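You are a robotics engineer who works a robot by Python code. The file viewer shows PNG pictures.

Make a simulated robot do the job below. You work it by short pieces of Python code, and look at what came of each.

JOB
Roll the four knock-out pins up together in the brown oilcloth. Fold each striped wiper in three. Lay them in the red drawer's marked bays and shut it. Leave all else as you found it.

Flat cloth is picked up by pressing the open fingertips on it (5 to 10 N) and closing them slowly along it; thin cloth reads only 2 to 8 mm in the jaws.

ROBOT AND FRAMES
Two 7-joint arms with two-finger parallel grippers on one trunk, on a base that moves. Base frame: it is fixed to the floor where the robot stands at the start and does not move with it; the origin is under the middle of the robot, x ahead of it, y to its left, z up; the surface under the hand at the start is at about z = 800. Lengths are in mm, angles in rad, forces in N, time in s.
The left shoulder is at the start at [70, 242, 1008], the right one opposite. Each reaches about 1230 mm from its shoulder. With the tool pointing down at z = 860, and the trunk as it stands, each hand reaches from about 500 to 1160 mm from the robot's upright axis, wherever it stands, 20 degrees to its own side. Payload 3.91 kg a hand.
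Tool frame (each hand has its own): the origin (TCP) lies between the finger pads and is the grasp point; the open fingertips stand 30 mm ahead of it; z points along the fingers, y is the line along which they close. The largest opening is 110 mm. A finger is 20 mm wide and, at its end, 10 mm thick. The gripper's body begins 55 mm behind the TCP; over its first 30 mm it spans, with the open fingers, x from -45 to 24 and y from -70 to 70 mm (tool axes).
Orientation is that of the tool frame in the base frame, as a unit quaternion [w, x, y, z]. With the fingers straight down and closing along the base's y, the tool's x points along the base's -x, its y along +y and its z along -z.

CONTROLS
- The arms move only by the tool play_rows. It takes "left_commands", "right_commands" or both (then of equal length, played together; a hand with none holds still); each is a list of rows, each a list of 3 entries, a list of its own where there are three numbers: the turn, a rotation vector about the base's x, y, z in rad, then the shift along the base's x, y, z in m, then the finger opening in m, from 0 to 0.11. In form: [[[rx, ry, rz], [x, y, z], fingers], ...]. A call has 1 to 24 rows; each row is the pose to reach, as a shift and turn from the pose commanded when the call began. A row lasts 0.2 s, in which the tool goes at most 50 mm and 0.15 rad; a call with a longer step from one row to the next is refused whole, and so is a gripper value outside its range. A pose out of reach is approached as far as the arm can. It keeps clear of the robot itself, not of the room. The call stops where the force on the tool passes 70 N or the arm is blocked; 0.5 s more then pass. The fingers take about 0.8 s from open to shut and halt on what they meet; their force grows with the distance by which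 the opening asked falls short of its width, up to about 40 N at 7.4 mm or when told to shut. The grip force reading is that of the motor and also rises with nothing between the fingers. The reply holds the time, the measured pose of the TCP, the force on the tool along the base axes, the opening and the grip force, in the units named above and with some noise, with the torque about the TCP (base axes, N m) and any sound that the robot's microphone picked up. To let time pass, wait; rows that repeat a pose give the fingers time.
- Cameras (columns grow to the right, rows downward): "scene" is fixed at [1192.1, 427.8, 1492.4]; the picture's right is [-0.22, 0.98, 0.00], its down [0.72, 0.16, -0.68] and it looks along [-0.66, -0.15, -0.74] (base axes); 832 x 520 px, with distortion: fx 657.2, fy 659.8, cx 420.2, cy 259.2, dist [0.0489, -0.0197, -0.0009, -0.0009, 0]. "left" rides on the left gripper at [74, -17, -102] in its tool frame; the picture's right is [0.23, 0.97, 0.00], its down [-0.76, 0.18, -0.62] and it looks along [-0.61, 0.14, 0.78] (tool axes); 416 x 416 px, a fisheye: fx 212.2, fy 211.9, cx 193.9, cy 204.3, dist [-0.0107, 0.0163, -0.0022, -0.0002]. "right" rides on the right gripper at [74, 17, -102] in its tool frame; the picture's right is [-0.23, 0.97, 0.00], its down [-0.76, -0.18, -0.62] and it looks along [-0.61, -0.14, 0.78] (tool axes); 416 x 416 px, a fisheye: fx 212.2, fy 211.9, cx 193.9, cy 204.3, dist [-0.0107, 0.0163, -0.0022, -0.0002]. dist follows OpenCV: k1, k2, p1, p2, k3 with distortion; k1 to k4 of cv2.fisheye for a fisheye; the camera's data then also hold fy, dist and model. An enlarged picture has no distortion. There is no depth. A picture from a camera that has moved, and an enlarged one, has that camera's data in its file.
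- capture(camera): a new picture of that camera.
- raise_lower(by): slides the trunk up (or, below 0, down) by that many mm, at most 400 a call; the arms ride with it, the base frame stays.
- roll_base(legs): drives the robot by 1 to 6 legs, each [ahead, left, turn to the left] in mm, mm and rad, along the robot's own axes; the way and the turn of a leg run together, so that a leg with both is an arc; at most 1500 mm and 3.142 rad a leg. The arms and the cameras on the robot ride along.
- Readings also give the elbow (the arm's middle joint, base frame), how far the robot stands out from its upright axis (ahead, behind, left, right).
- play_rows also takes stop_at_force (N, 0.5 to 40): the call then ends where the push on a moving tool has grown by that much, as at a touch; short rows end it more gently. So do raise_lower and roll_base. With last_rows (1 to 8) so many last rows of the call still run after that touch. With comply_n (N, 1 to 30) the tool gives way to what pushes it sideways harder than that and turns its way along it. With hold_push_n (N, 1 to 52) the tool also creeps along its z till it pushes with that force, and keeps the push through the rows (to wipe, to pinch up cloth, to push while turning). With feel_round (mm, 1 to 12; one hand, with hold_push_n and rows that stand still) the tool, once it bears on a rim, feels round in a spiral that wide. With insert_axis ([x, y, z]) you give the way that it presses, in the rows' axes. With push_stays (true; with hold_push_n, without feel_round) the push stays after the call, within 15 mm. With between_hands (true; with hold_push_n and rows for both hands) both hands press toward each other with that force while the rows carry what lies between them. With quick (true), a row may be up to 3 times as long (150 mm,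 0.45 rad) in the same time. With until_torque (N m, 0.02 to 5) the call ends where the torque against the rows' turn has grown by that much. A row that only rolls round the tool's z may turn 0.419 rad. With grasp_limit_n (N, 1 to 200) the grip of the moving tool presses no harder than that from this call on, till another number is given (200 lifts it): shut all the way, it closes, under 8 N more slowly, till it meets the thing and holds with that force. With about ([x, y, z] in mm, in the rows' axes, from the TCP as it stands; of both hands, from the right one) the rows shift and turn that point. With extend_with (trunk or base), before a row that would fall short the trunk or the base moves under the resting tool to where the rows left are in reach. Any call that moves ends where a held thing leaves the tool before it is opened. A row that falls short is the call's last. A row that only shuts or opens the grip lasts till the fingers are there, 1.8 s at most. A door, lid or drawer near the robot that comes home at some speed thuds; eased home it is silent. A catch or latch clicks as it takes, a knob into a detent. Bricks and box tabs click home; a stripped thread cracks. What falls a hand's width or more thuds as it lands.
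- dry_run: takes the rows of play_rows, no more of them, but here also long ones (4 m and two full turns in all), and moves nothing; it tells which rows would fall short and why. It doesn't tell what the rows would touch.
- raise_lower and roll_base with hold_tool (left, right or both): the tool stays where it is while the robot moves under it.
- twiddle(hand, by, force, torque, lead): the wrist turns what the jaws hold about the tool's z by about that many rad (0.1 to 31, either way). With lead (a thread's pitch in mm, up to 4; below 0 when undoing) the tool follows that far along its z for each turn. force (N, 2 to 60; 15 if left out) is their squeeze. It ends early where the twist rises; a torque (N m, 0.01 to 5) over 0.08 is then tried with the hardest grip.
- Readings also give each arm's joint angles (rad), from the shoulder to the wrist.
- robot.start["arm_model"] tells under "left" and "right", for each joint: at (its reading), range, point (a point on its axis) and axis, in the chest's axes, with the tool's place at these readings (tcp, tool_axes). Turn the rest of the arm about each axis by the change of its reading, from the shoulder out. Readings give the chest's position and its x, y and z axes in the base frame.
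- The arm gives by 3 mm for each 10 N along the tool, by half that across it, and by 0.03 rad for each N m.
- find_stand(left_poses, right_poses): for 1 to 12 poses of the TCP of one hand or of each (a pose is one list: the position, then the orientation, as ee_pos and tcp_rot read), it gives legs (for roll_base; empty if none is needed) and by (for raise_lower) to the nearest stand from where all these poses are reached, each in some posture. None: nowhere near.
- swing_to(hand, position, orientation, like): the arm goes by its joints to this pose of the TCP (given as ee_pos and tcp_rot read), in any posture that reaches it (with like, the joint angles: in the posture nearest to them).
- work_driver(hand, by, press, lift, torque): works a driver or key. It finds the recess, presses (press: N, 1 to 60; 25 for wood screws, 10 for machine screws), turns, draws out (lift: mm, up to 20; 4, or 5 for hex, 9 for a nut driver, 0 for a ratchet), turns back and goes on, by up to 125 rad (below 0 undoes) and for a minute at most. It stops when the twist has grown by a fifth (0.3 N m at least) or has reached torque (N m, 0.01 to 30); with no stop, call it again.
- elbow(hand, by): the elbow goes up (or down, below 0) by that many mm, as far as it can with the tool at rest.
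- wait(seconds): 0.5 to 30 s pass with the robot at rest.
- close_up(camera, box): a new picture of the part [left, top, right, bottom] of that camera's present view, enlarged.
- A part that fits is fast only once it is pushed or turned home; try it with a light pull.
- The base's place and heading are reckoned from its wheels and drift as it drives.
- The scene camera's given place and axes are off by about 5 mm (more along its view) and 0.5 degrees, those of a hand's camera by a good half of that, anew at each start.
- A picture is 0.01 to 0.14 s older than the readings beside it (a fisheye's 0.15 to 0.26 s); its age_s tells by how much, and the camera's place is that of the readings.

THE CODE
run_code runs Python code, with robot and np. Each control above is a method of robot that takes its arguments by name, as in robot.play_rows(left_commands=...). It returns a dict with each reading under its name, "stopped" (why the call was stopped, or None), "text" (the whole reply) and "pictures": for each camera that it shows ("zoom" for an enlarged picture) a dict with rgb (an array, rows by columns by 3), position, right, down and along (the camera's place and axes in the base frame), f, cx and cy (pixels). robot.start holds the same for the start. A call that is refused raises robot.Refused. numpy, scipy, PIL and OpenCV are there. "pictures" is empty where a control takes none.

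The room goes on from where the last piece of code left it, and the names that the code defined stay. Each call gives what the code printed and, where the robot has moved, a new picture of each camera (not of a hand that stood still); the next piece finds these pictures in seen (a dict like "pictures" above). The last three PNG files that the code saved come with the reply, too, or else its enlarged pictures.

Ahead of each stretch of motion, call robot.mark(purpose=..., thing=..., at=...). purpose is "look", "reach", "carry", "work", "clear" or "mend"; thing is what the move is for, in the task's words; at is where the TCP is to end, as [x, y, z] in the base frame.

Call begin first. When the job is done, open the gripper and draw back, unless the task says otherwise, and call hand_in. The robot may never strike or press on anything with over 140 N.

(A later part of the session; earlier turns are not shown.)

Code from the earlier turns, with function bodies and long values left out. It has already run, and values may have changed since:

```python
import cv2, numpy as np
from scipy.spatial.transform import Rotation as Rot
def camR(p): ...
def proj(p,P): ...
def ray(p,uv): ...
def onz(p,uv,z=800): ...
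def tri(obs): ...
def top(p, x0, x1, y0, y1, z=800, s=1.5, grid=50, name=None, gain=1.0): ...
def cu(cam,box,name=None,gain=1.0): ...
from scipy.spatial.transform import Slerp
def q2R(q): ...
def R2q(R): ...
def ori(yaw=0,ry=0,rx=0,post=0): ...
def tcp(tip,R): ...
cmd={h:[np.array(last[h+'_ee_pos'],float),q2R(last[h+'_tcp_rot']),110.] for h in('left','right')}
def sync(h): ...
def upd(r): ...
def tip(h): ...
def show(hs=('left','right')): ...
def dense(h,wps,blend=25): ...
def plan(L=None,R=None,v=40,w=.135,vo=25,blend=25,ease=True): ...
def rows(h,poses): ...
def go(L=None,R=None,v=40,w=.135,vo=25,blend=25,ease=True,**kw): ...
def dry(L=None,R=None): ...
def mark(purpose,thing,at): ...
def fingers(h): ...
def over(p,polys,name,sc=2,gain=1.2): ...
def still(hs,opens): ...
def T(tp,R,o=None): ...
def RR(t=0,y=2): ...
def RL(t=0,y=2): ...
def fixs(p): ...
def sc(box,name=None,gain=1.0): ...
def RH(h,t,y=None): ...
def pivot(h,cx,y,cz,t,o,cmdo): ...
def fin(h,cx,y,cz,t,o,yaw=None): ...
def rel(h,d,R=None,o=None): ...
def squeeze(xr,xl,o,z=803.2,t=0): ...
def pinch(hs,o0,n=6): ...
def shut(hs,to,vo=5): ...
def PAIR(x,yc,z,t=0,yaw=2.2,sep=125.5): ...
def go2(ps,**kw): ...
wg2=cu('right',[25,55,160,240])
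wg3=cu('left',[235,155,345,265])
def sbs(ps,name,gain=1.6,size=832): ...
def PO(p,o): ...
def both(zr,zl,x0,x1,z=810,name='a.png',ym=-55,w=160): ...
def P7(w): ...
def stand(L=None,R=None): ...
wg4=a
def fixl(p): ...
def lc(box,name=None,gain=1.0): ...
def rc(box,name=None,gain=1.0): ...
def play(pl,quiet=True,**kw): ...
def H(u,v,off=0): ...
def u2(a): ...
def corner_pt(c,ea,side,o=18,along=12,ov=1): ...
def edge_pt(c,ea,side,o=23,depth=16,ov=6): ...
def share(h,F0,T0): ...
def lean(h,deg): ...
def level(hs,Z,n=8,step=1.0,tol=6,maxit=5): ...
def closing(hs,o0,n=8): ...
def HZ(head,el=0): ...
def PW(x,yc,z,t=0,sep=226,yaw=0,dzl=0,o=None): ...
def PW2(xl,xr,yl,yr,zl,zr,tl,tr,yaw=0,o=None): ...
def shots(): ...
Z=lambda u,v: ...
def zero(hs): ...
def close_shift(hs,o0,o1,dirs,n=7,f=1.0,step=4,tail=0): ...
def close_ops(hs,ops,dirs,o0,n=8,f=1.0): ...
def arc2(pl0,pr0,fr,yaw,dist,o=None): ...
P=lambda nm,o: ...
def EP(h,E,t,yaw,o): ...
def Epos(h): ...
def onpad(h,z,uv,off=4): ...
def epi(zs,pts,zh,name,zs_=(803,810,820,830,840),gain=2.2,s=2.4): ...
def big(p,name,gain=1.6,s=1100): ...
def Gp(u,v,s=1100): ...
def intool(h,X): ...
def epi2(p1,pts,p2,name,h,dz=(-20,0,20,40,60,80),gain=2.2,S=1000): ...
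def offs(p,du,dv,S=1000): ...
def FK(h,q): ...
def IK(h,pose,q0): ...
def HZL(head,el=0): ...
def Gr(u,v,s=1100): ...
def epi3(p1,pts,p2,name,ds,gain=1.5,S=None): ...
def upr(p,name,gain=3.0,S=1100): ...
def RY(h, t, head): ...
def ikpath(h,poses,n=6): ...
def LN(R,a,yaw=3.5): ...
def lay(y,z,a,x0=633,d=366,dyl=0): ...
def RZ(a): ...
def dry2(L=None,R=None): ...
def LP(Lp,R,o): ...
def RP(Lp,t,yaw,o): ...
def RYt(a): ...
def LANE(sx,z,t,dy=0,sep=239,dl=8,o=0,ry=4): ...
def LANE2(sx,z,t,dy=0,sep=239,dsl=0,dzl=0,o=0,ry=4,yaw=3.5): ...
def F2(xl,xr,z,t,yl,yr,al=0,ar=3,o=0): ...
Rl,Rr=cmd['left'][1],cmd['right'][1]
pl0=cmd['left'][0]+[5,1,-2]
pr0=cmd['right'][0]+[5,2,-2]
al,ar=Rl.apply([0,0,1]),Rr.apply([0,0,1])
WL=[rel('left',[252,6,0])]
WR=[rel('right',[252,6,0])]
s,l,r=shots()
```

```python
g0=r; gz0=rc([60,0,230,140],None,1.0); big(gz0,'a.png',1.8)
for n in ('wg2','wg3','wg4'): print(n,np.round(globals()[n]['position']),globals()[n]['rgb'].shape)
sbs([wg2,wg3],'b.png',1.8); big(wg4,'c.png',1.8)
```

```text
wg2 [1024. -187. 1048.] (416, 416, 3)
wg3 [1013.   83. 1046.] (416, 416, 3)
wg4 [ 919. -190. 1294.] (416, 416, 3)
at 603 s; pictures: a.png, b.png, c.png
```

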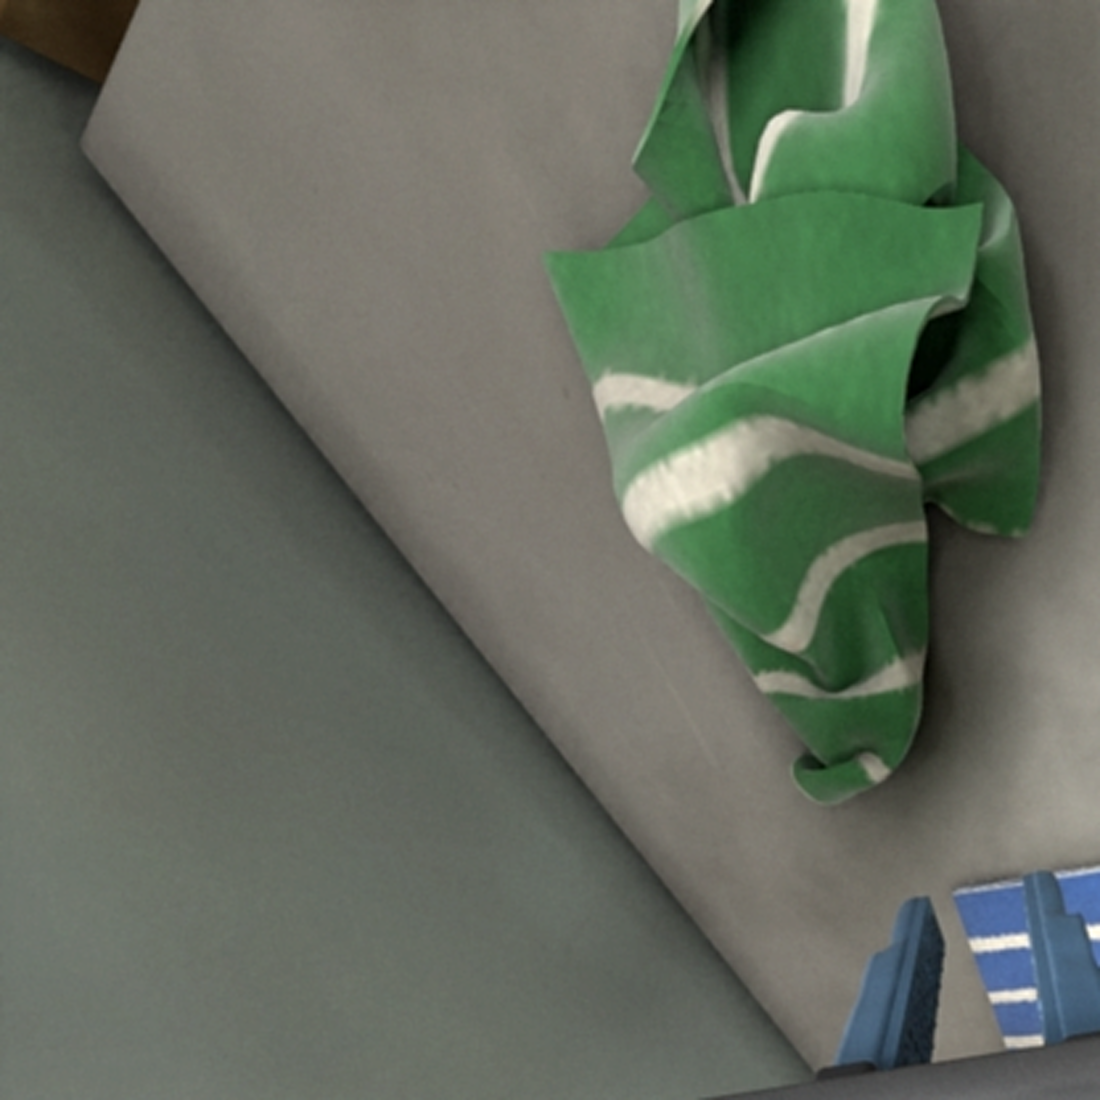

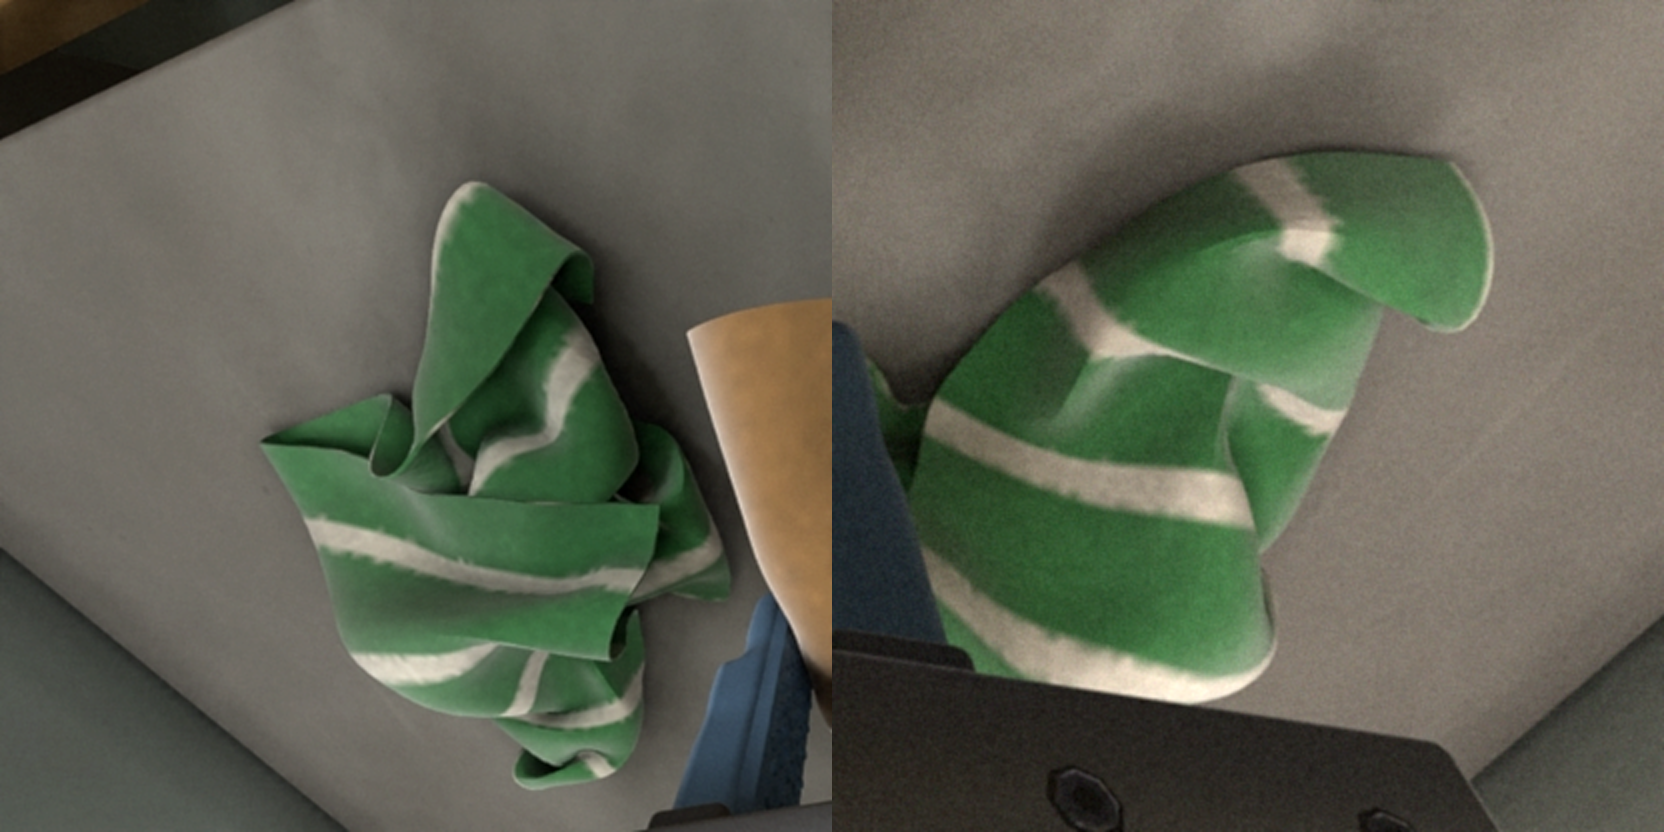

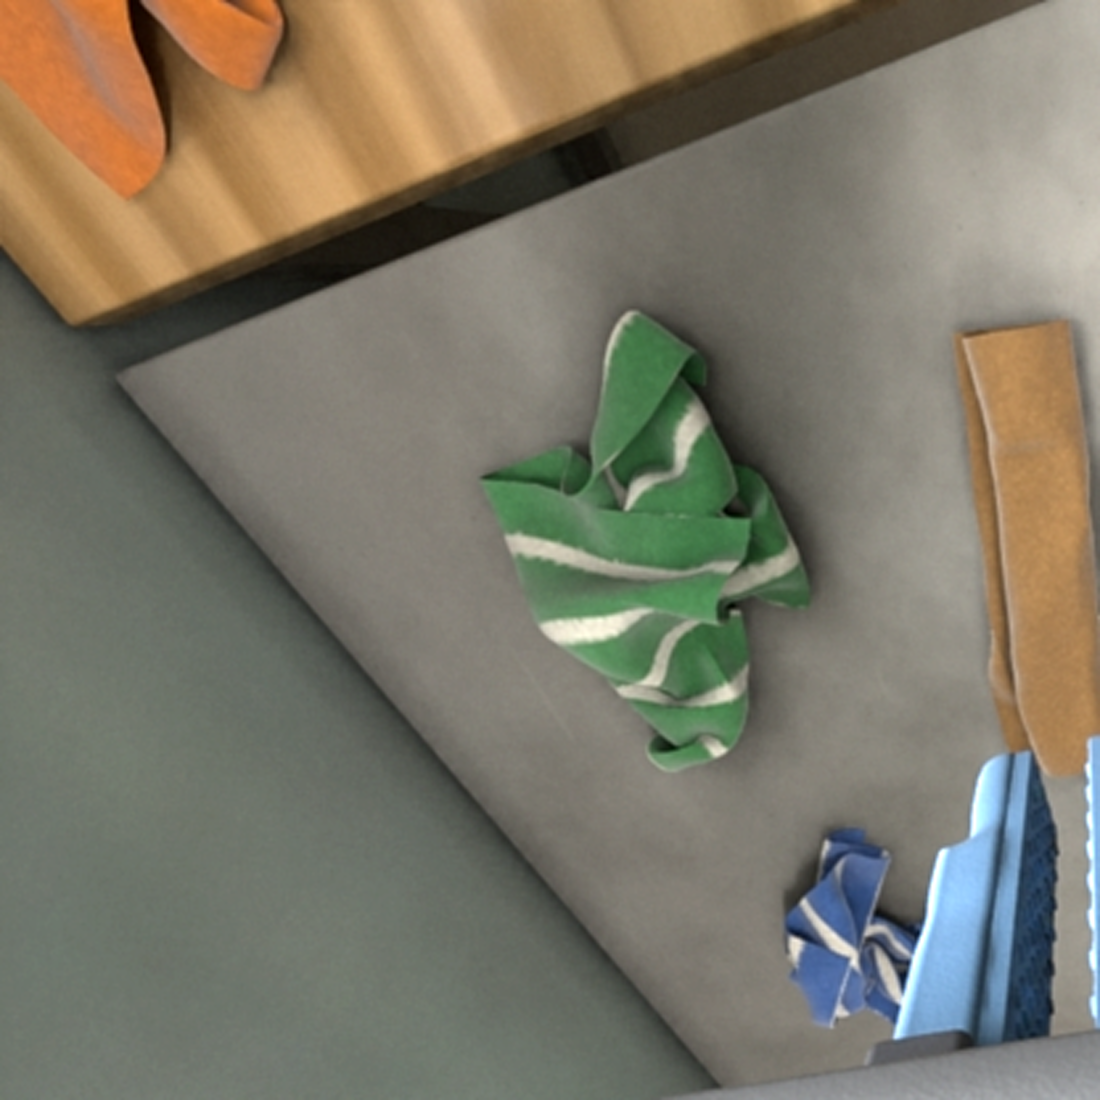

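```python
pts={'G1':((983,203),(658,506),(750,518)),'far fold':((546,253),(260,442),(481,480)),'ridge end':((936,298),(611,659),(717,617)),'table corner':((1028,536),(729,599),(808,606)),
'stripe4 end':((922,668),(642,682),(747,675)),'stripe5 end':((880,772),(600,768),(717,748))}
for k,(a,b,c) in pts.items():
    X1=tri([(wg2,H(*b)),(wg4,Gp(*c))]); X2=tri([(gz0,Gp(*a)),(wg4,Gp(*c))]); X3=tri([(gz0,Gp(*a)),(wg2,H(*b))])
    print(k,[ (np.round(X[0]).tolist(),X[1][0]) for X in (X1,X2,X3)])
print('bench corner',onz(gz0,Gp(80,143),800).round(1),onz(wg4,Gp(116,378),800).round(1))
gz1=rc([105,90,185,140],None,1.0); big(gz1,'a.png',2)
gz2=rc([140,0,225,55],None,1.0); big(gz2,'b.png',2)
```

```text
G1 [([1110.0, -124.0, 837.0], 0.6), ([1109.0, -124.0, 837.0], 0.6), ([1110.0, -124.0, 839.0], 0.1)]
far fold [([1256.0, -167.0, 813.0], 0.9), ([1254.0, -167.0, 815.0], 0.0), ([1256.0, -168.0, 813.0], 0.3)]
ridge end [([1131.0, -89.0, 878.0], 0.2), ([1116.0, -94.0, 903.0], 1.3), ([1118.0, -98.0, 894.0], 2.1)]
table corner [([1110.0, -66.0, 803.0], 0.4), ([1113.0, -64.0, 795.0], 0.3), ([1112.0, -64.0, 797.0], 0.5)]
stripe4 end [([1163.0, -35.0, 812.0], 0.5), ([1171.0, -30.0, 796.0], 0.4), ([1168.0, -31.0, 805.0], 0.3)]
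stripe5 end [([1197.0, 2.0, 828.0], 1.0), ([1201.0, 6.0, 819.0], 0.5), ([1198.0, 4.0, 826.0], 1.4)]
bench corner [[1421.4 -243.2  800. ]] [[1420.7 -245.1  800. ]]
at 603 s; pictures: a.png, b.png
```

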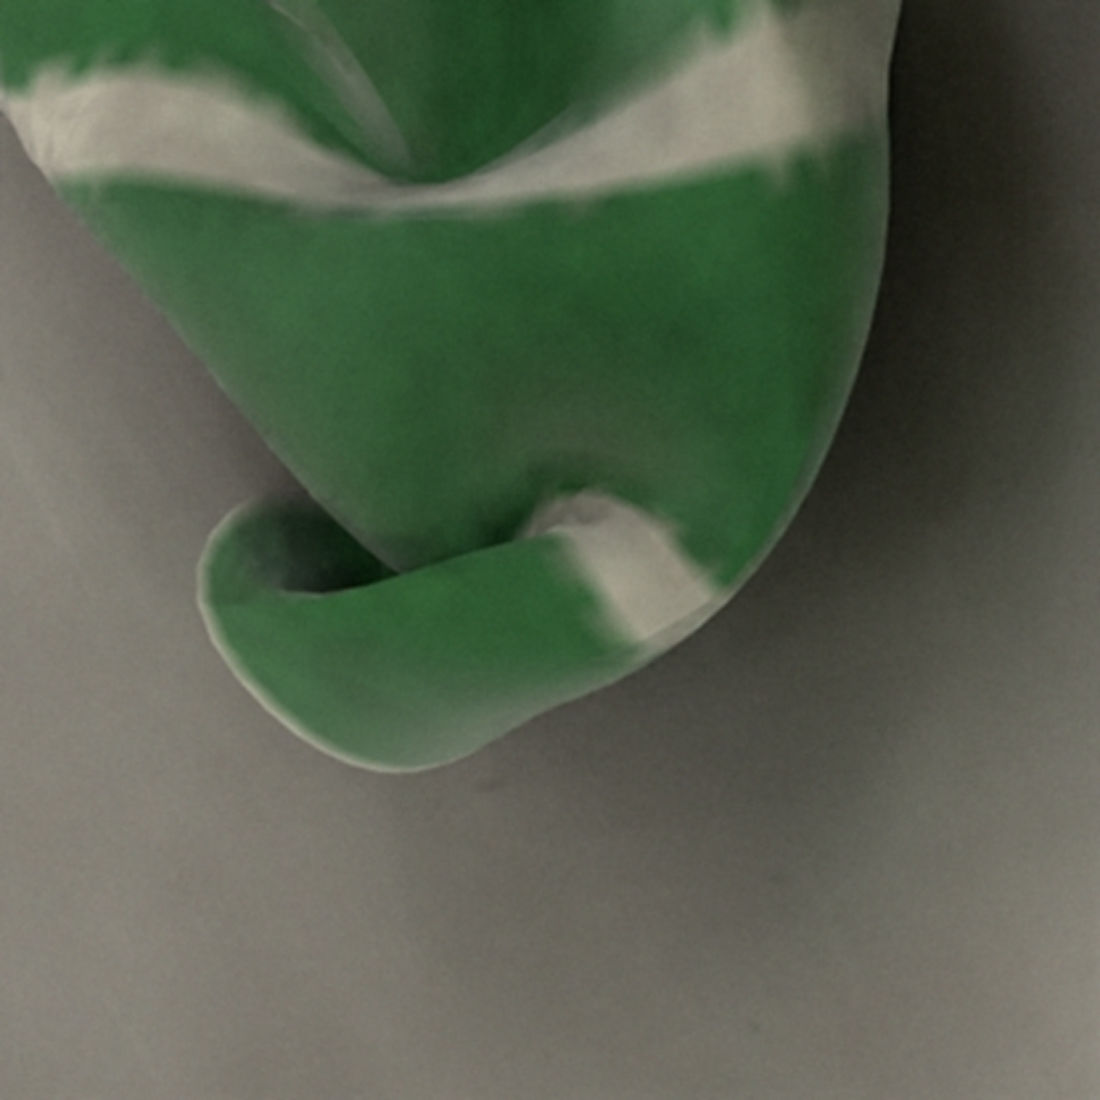

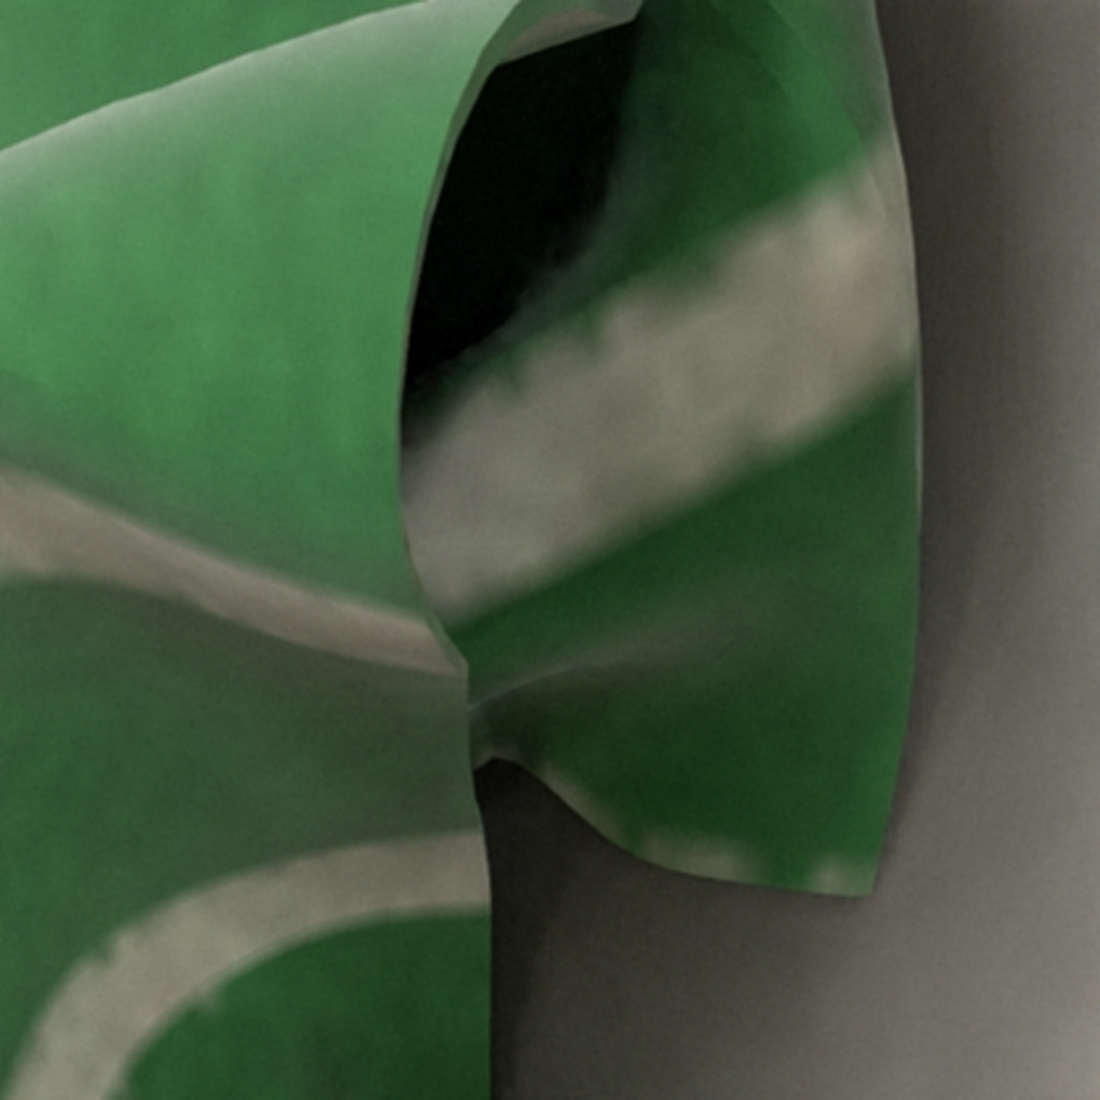

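```python
W3=lambda u,v:H(u,v,832)
print('corner on table',onz(wg3,W3(1452,162),802).round(1),'s5',onz(wg3,W3(1262,162),802).round(1),'s4',onz(wg3,W3(1055,275),802).round(1),'s3',onz(wg3,W3(925,415),802).round(1))
epi3(wg3,[W3(1452,162),W3(1262,162),W3(1055,275),W3(1492,260),W3(1455,331),W3(1310,245)],gz1,'a.png',np.arange(240,360,10),gain=2)
epi3(wg3,[W3(1452,162),W3(1262,162),W3(1055,275),W3(1492,260),W3(1455,331),W3(1310,245)],wg2,'b.png',np.arange(240,360,10),gain=2)
```

```text
corner on table [[1233.6   11.3  802. ]] s5 [[1192.    -0.4  802. ]] s4 [[1162.   -40.9  802. ]] s3 [[1150.7  -90.5  802. ]]
0 [1170.   32.  872.] [1242.    9.  793.]
1 [1150.   19.  860.] [1212.  -10.  774.]
2 [1128.  -12.  858.] [1180.  -56.  772.]
3 [1178.   22.  883.] [1254.   -6.  809.]
4 [1178.   11.  888.] [1254.  -23.  815.]
5 [1159.   11.  870.] [1227.  -22.  790.]
0 [1170.   32.  872.] [1242.    9.  793.]
1 [1150.   19.  860.] [1212.  -10.  774.]
2 [1128.  -12.  858.] [1180.  -56.  772.]
3 [1178.   22.  883.] [1254.   -6.  809.]
4 [1178.   11.  888.] [1254.  -23.  815.]
5 [1159.   11.  870.] [1227.  -22.  790.]
at 603 s; pictures: a.png, b.png
```

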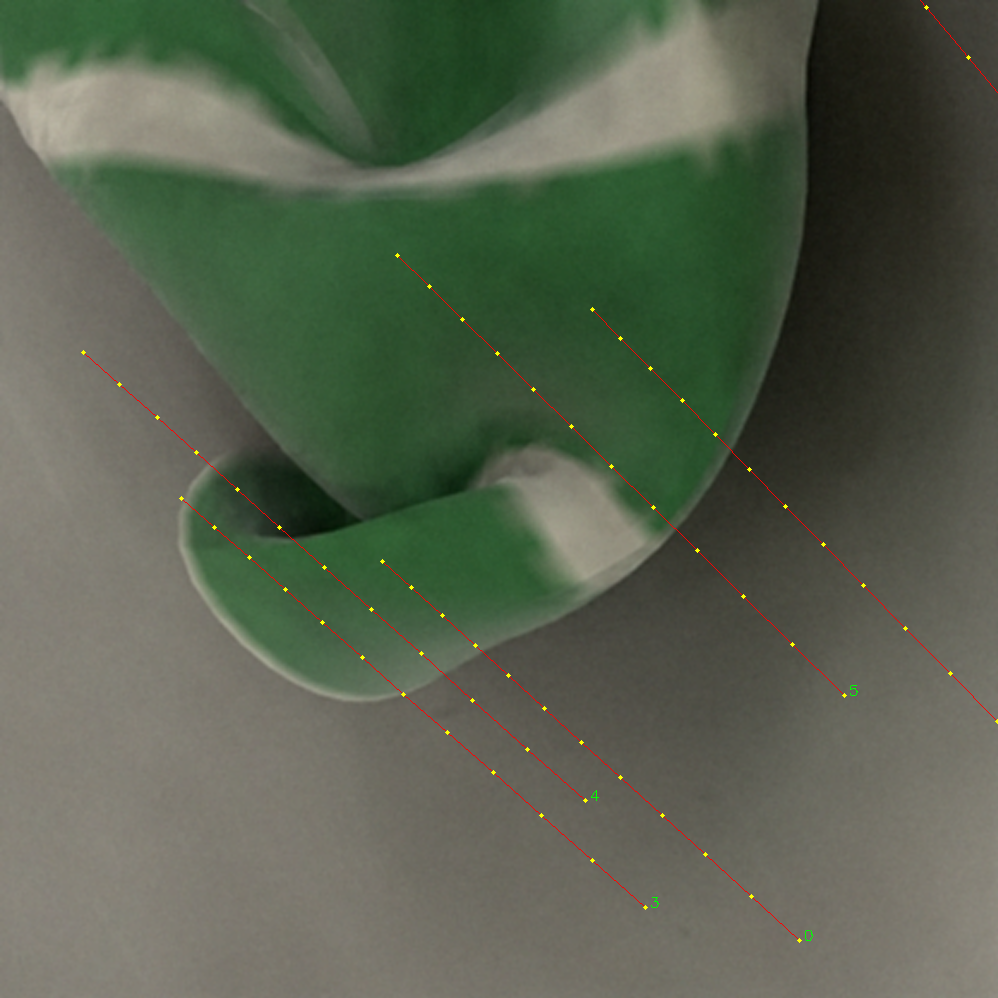

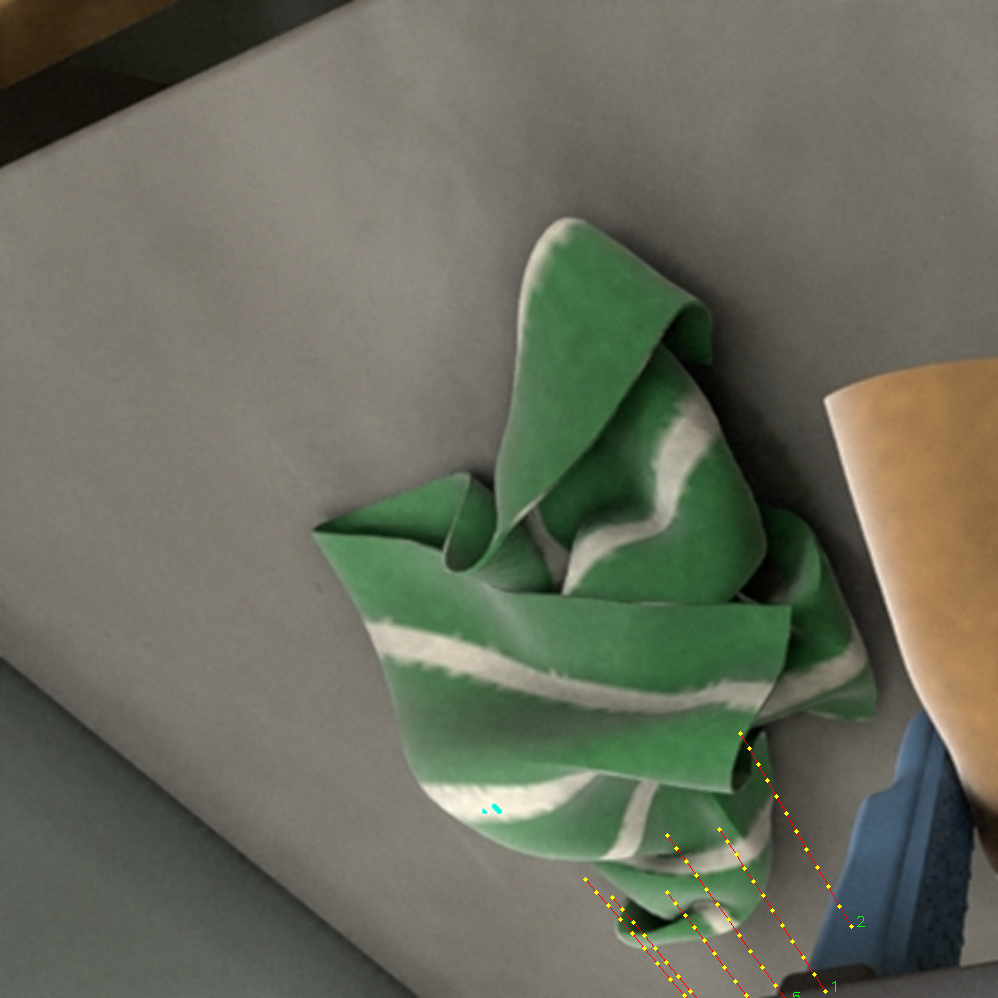

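```python
P('stripe1',tri([(wg2,H(643,580)),(wg4,Gp(740,568))]))
P('lower s end',tri([(wg2,H(716,545)),(wg4,Gp(793,553)),(gz0,Gp(1036,365))]))
P('lower curl',tri([(wg2,H(655,423)),(wg4,Gp(755,468))]))
Rg=RR(-48,-14)*RZ(-12); print(np.round(Rg.as_matrix().T,2))
a_=Rg.apply([0,0,1])
WR=[T([1095,-60,925],RR(-30,-6),30),T(np.array([1122,-112,838])-55*a_,Rg,30)]
WL=[T([1000,220,940],RL(-22,-15),20),T([950,130,930],RL(-42,-35),28)]
print(dry2(WL,WR))
mark('reach','green striped wiper: plain corner on top of the pile',WR[-1][0])
go(L=WL,R=WR,v=32,w=.13)
upd(robot.wait(seconds=.5)); show()
s,l,r=shots(); sbs([l,r],'b.png',1.8)
zr=rc([120,70,280,230],None,1.0); big(zr,'a.png',1.8)
```

```text
stripe1 [1118.8 -104.7  853.7] [0.6, 0.6]
lower s end [1100.8  -99.6  819.5] [0.5, 0.6, 0.7]
lower curl [1124.8 -138.   764.8] [1.2, 1.2]
[[-0.1  -0.98  0.15]
 [-0.69 -0.04 -0.73]
 [ 0.72 -0.18 -0.67]]
every row is in reach
left tcp [933.7 141.  952.4] tip [950.2 129.5 930.1] F [0.5, 0.4, 0.2] open 28.5 gf 0.1 q [ 1.28  0.53 -1.61  1.83  0.7  -0.94 -0.63] err [ 0.1 -0.5  0.1]
right tcp [1059.9  -96.8  894.1] tip [1081.6 -102.1  874. ] F [0.1, -0.1, 0.3] open 28.9 gf 0.1 q [ 1.27  0.81 -1.67  1.64  0.44 -1.04 -0.27] err [-0.8 -0.1 -0.8]
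at 606 s; pictures: scene, right, left, b.png, a.png
```

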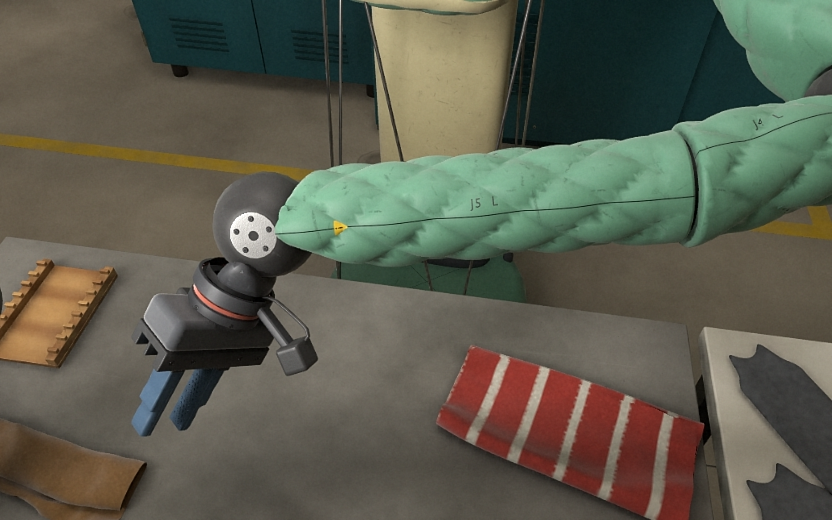

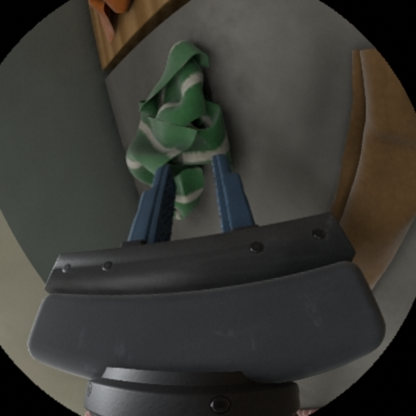

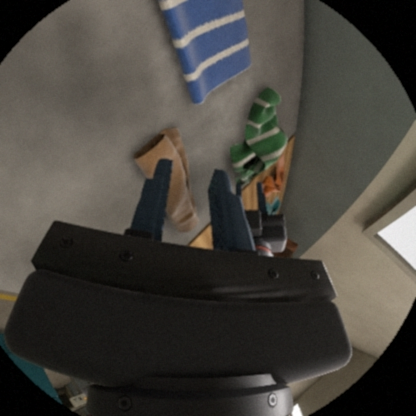

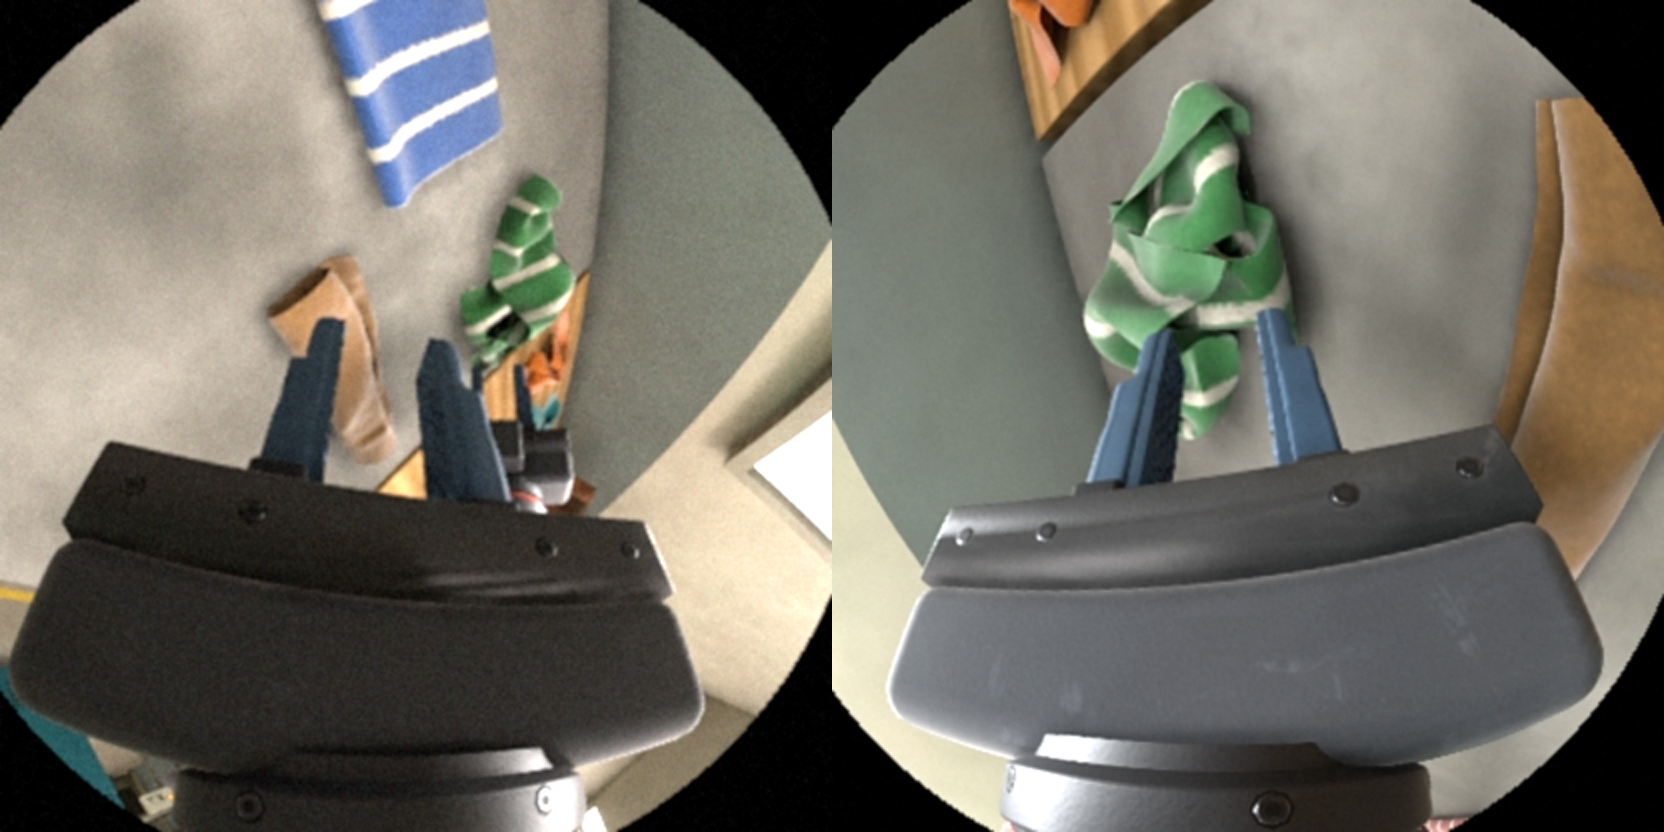

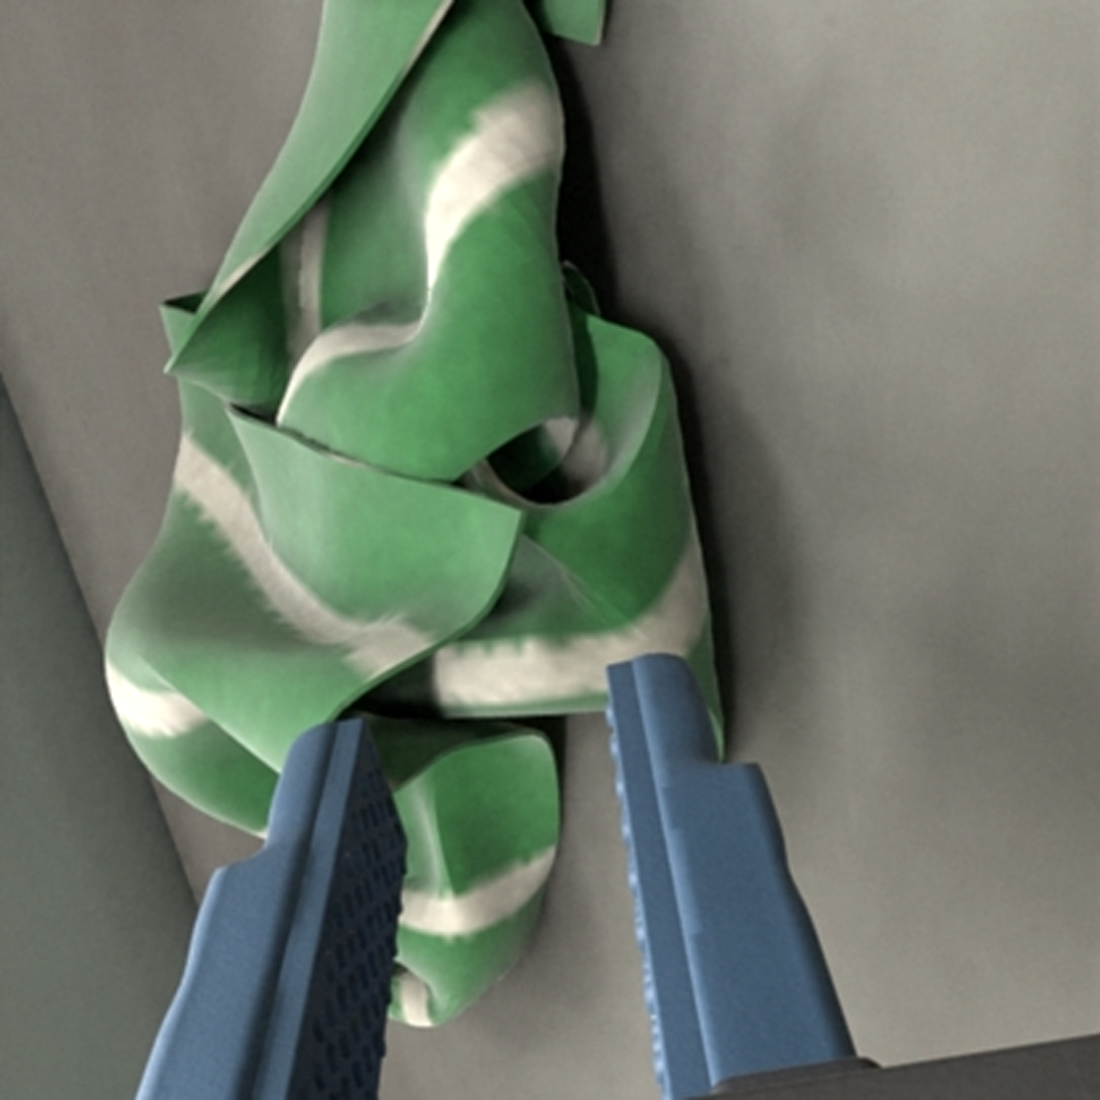

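```python
G1=tri([(zr,Gp(523,513)),(gz0,Gp(983,203)),(wg4,Gp(750,518))]); P('G1',G1)
S1a=tri([(zr,Gp(436,640)),(wg4,Gp(742,562)),(wg2,H(646,570))]); P('stripe1 near side',S1a)
S1b=tri([(zr,Gp(378,680)),(wg4,Gp(735,574)),(wg2,H(638,591))]); P('stripe1 far side',S1b)
P('lower stripe end',tri([(zr,Gp(697,590)),(gz0,Gp(1036,365))]))
P('table corner',tri([(zr,Gp(722,757)),(gz0,Gp(1028,536))]))
for X in (G1,S1a,S1b): print(intool('right',X[0]))
zl=lc([215,130,285,200],None,1.0); big(zl,'a.png',2.4)
epi3(zr,[Gp(523,513),Gp(490,608),Gp(436,640),Gp(378,680),Gp(545,550),Gp(500,665)],zl,'b.png',np.arange(150,260,10),gain=2.4)
```

```text
G1 [1108.7 -124.   841.2] [1.0, 0.9, 1.6]
stripe1 near side [1114.  -109.3  858.8] [0.4, 1.2, 0.9]
stripe1 far side [1115.  -106.7  869.7] [0.4, 1.2, 1.2]
lower stripe end [1102.7 -103.1  811.9] [1.6, 1.6]
table corner [1113.7  -65.6  797.2] [2.3, 2.3]
[13.9  6.3 45.4]
[  1.6 -10.8  34.9]
[  0.6 -19.6  27.9]
0 [1080. -130.  867.] [1156. -115.  803.]
1 [1083. -120.  872.] [1160.  -99.  812.]
2 [1087. -117.  878.] [1166.  -95.  822.]
3 [1090. -114.  886.] [1173.  -89.  834.]
4 [1079. -125.  866.] [1153. -107.  801.]
5 [1081. -113.  873.] [1158.  -87.  814.]
at 606 s; pictures: a.png, b.png
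```

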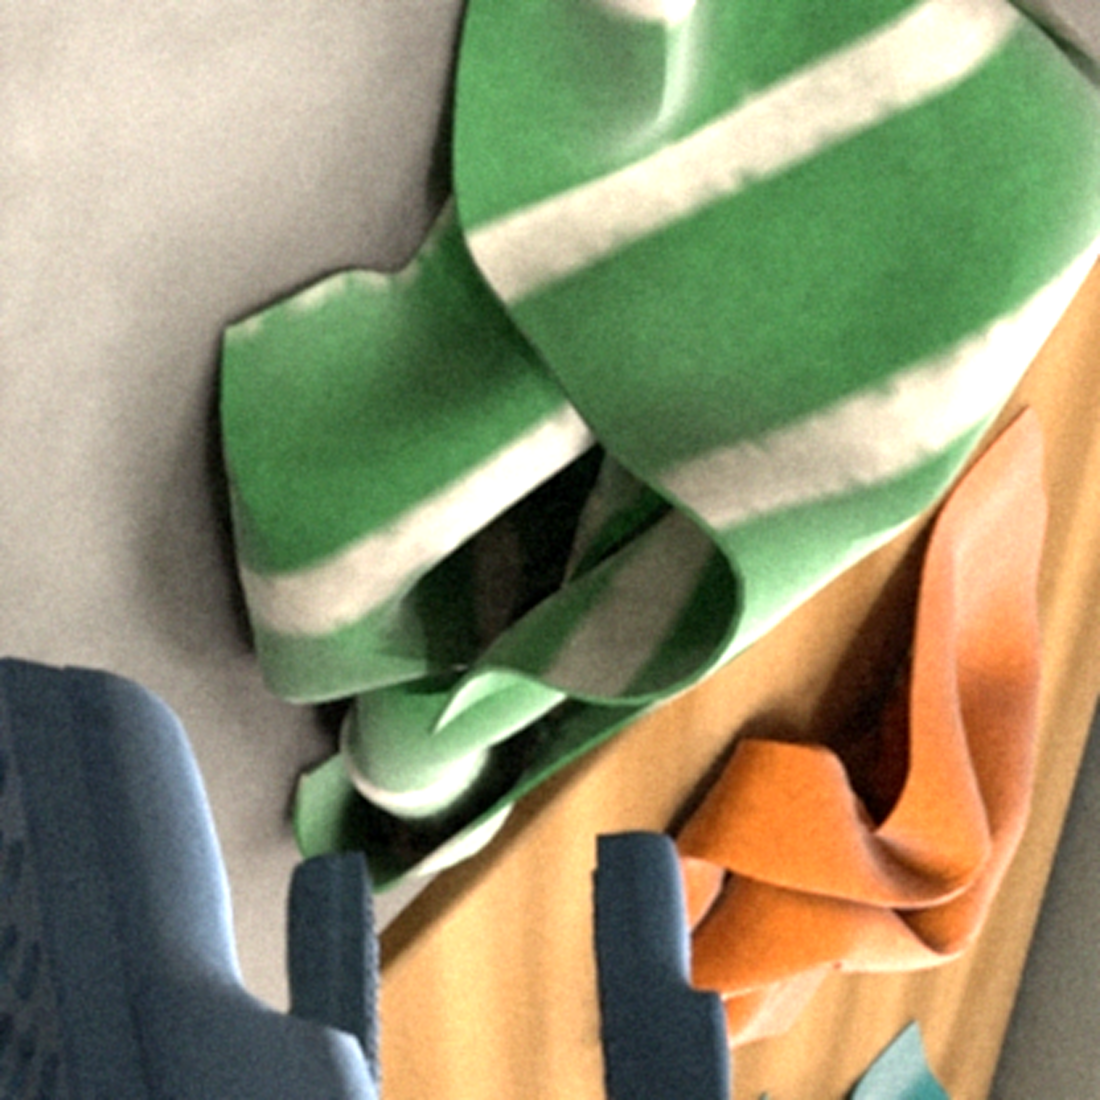

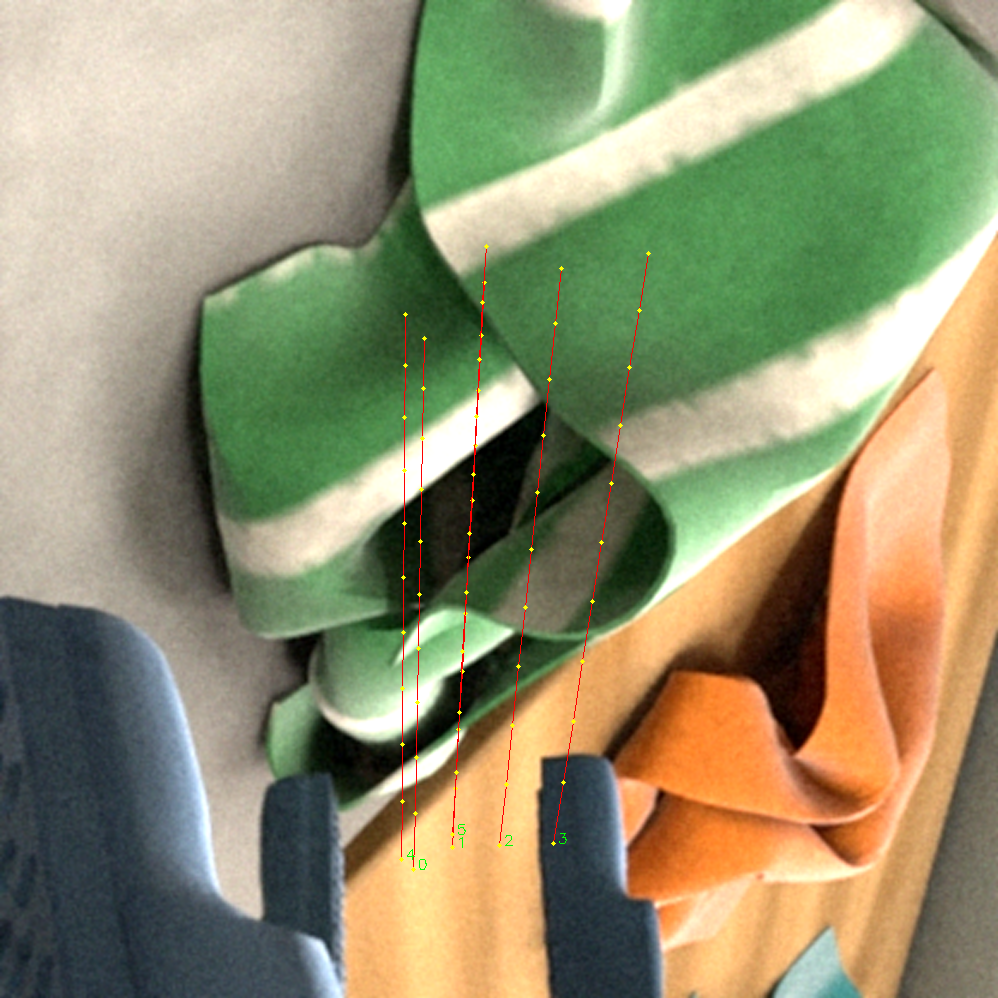

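```python
S1a=tri([(zr,Gp(436,640)),(zl,Gp(548,688))]); P('stripe1 low',S1a)
S1b=tri([(zr,Gp(378,680)),(zl,Gp(622,698))]); P('stripe1 high',S1b)
P('G1',tri([(zr,Gp(523,513)),(zl,Gp(437,731))]))
P('stripe2',tri([(gz0,Gp(915,468)),(zl,Gp(685,505))]))
P('ridge',tri([(wg2,H(611,659)),(zl,Gp(742,600))]))
Rg=HZ(-13,-34); a_=Rg.apply([0,0,1]); C=(S1a[0]+S1b[0])/2
WR=[T(C-42*a_+[0,0,6],Slerp([0,1],Rot.concatenate([cmd['right'][1],Rg]))(.8),22),T(C-18*a_,Rg,20)]
print(C,dry2(R=WR)); ikpath('right',WR)
for w in WR: print('cam',np.round(w[0]+w[1].apply([74,17,-102])))
```

```text
stripe1 low [1114.7 -108.9  856.3] [1.9, 1.9]
stripe1 high [1117.6 -105.7  866.7] [1.6, 1.6]
G1 [1107.2 -124.1  841.6] [1.7, 1.7]
stripe2 [1135.3  -82.3  860.8] [1.9, 1.9]
ridge [1130.5  -88.4  875.3] [1.7, 1.7]
[1116.119 -107.321  861.501] every row is in reach
[ 0.95  0.79 -1.23  1.66  0.22 -1.08  0.96] elbow [ 543. -402. 1075.] err 0.0
[ 0.86  0.73 -1.12  1.59  0.15 -1.06  1.26] elbow [ 539. -380. 1038.] err 0.0
cam [932. -77. 906.]
cam [958. -53. 884.]
at 606 s; pictures: scene
```

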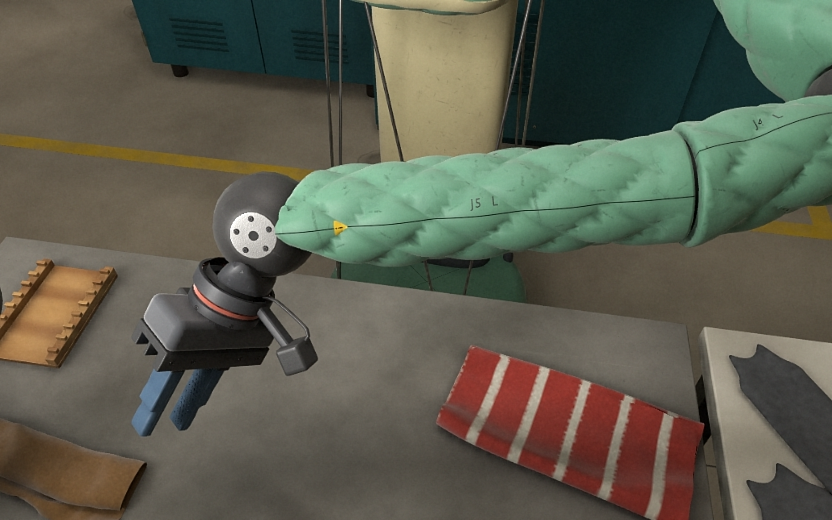

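```python
Rg=RR(-56,-13)*RZ(72); a_=Rg.apply([0,0,1]); print(np.round(Rg.as_matrix().T,2))
C=np.array([1115.5,-108,860.])
WR=[T(C-42*a_+[0,0,5],Slerp([0,1],Rot.concatenate([cmd['right'][1],Rg]))(.75),22),T(C-12*a_,Rg,20)]
mark('reach','green striped wiper: plain corner on top of the pile',T(C+16*a_,Rg)[0])
go(R=WR,v=15,w=.14,blend=8)
upd(robot.wait(seconds=.5)); show(['right'])
zr=rc([130,90,260,230],None,1.0); upr(zr,'a.png',2.0)
zl=lc([215,130,285,200],None,1.0); big(zl,'b.png',2.4)
```

```text
[[-0.59 -0.18 -0.79]
 [ 0.05  0.97 -0.26]
 [ 0.81 -0.19 -0.56]]
right tcp [1080.9 -100.4  882.7] tip [1105.1 -106.2  866. ] F [-0.1, 0.3, 0.6] open 20.0 gf 0.1 q [ 0.93  0.76 -1.23  1.59  0.16 -1.05  1.02] err [-0.7 -0.2 -0.8]
at 610 s; pictures: scene, right, a.png, b.png
```

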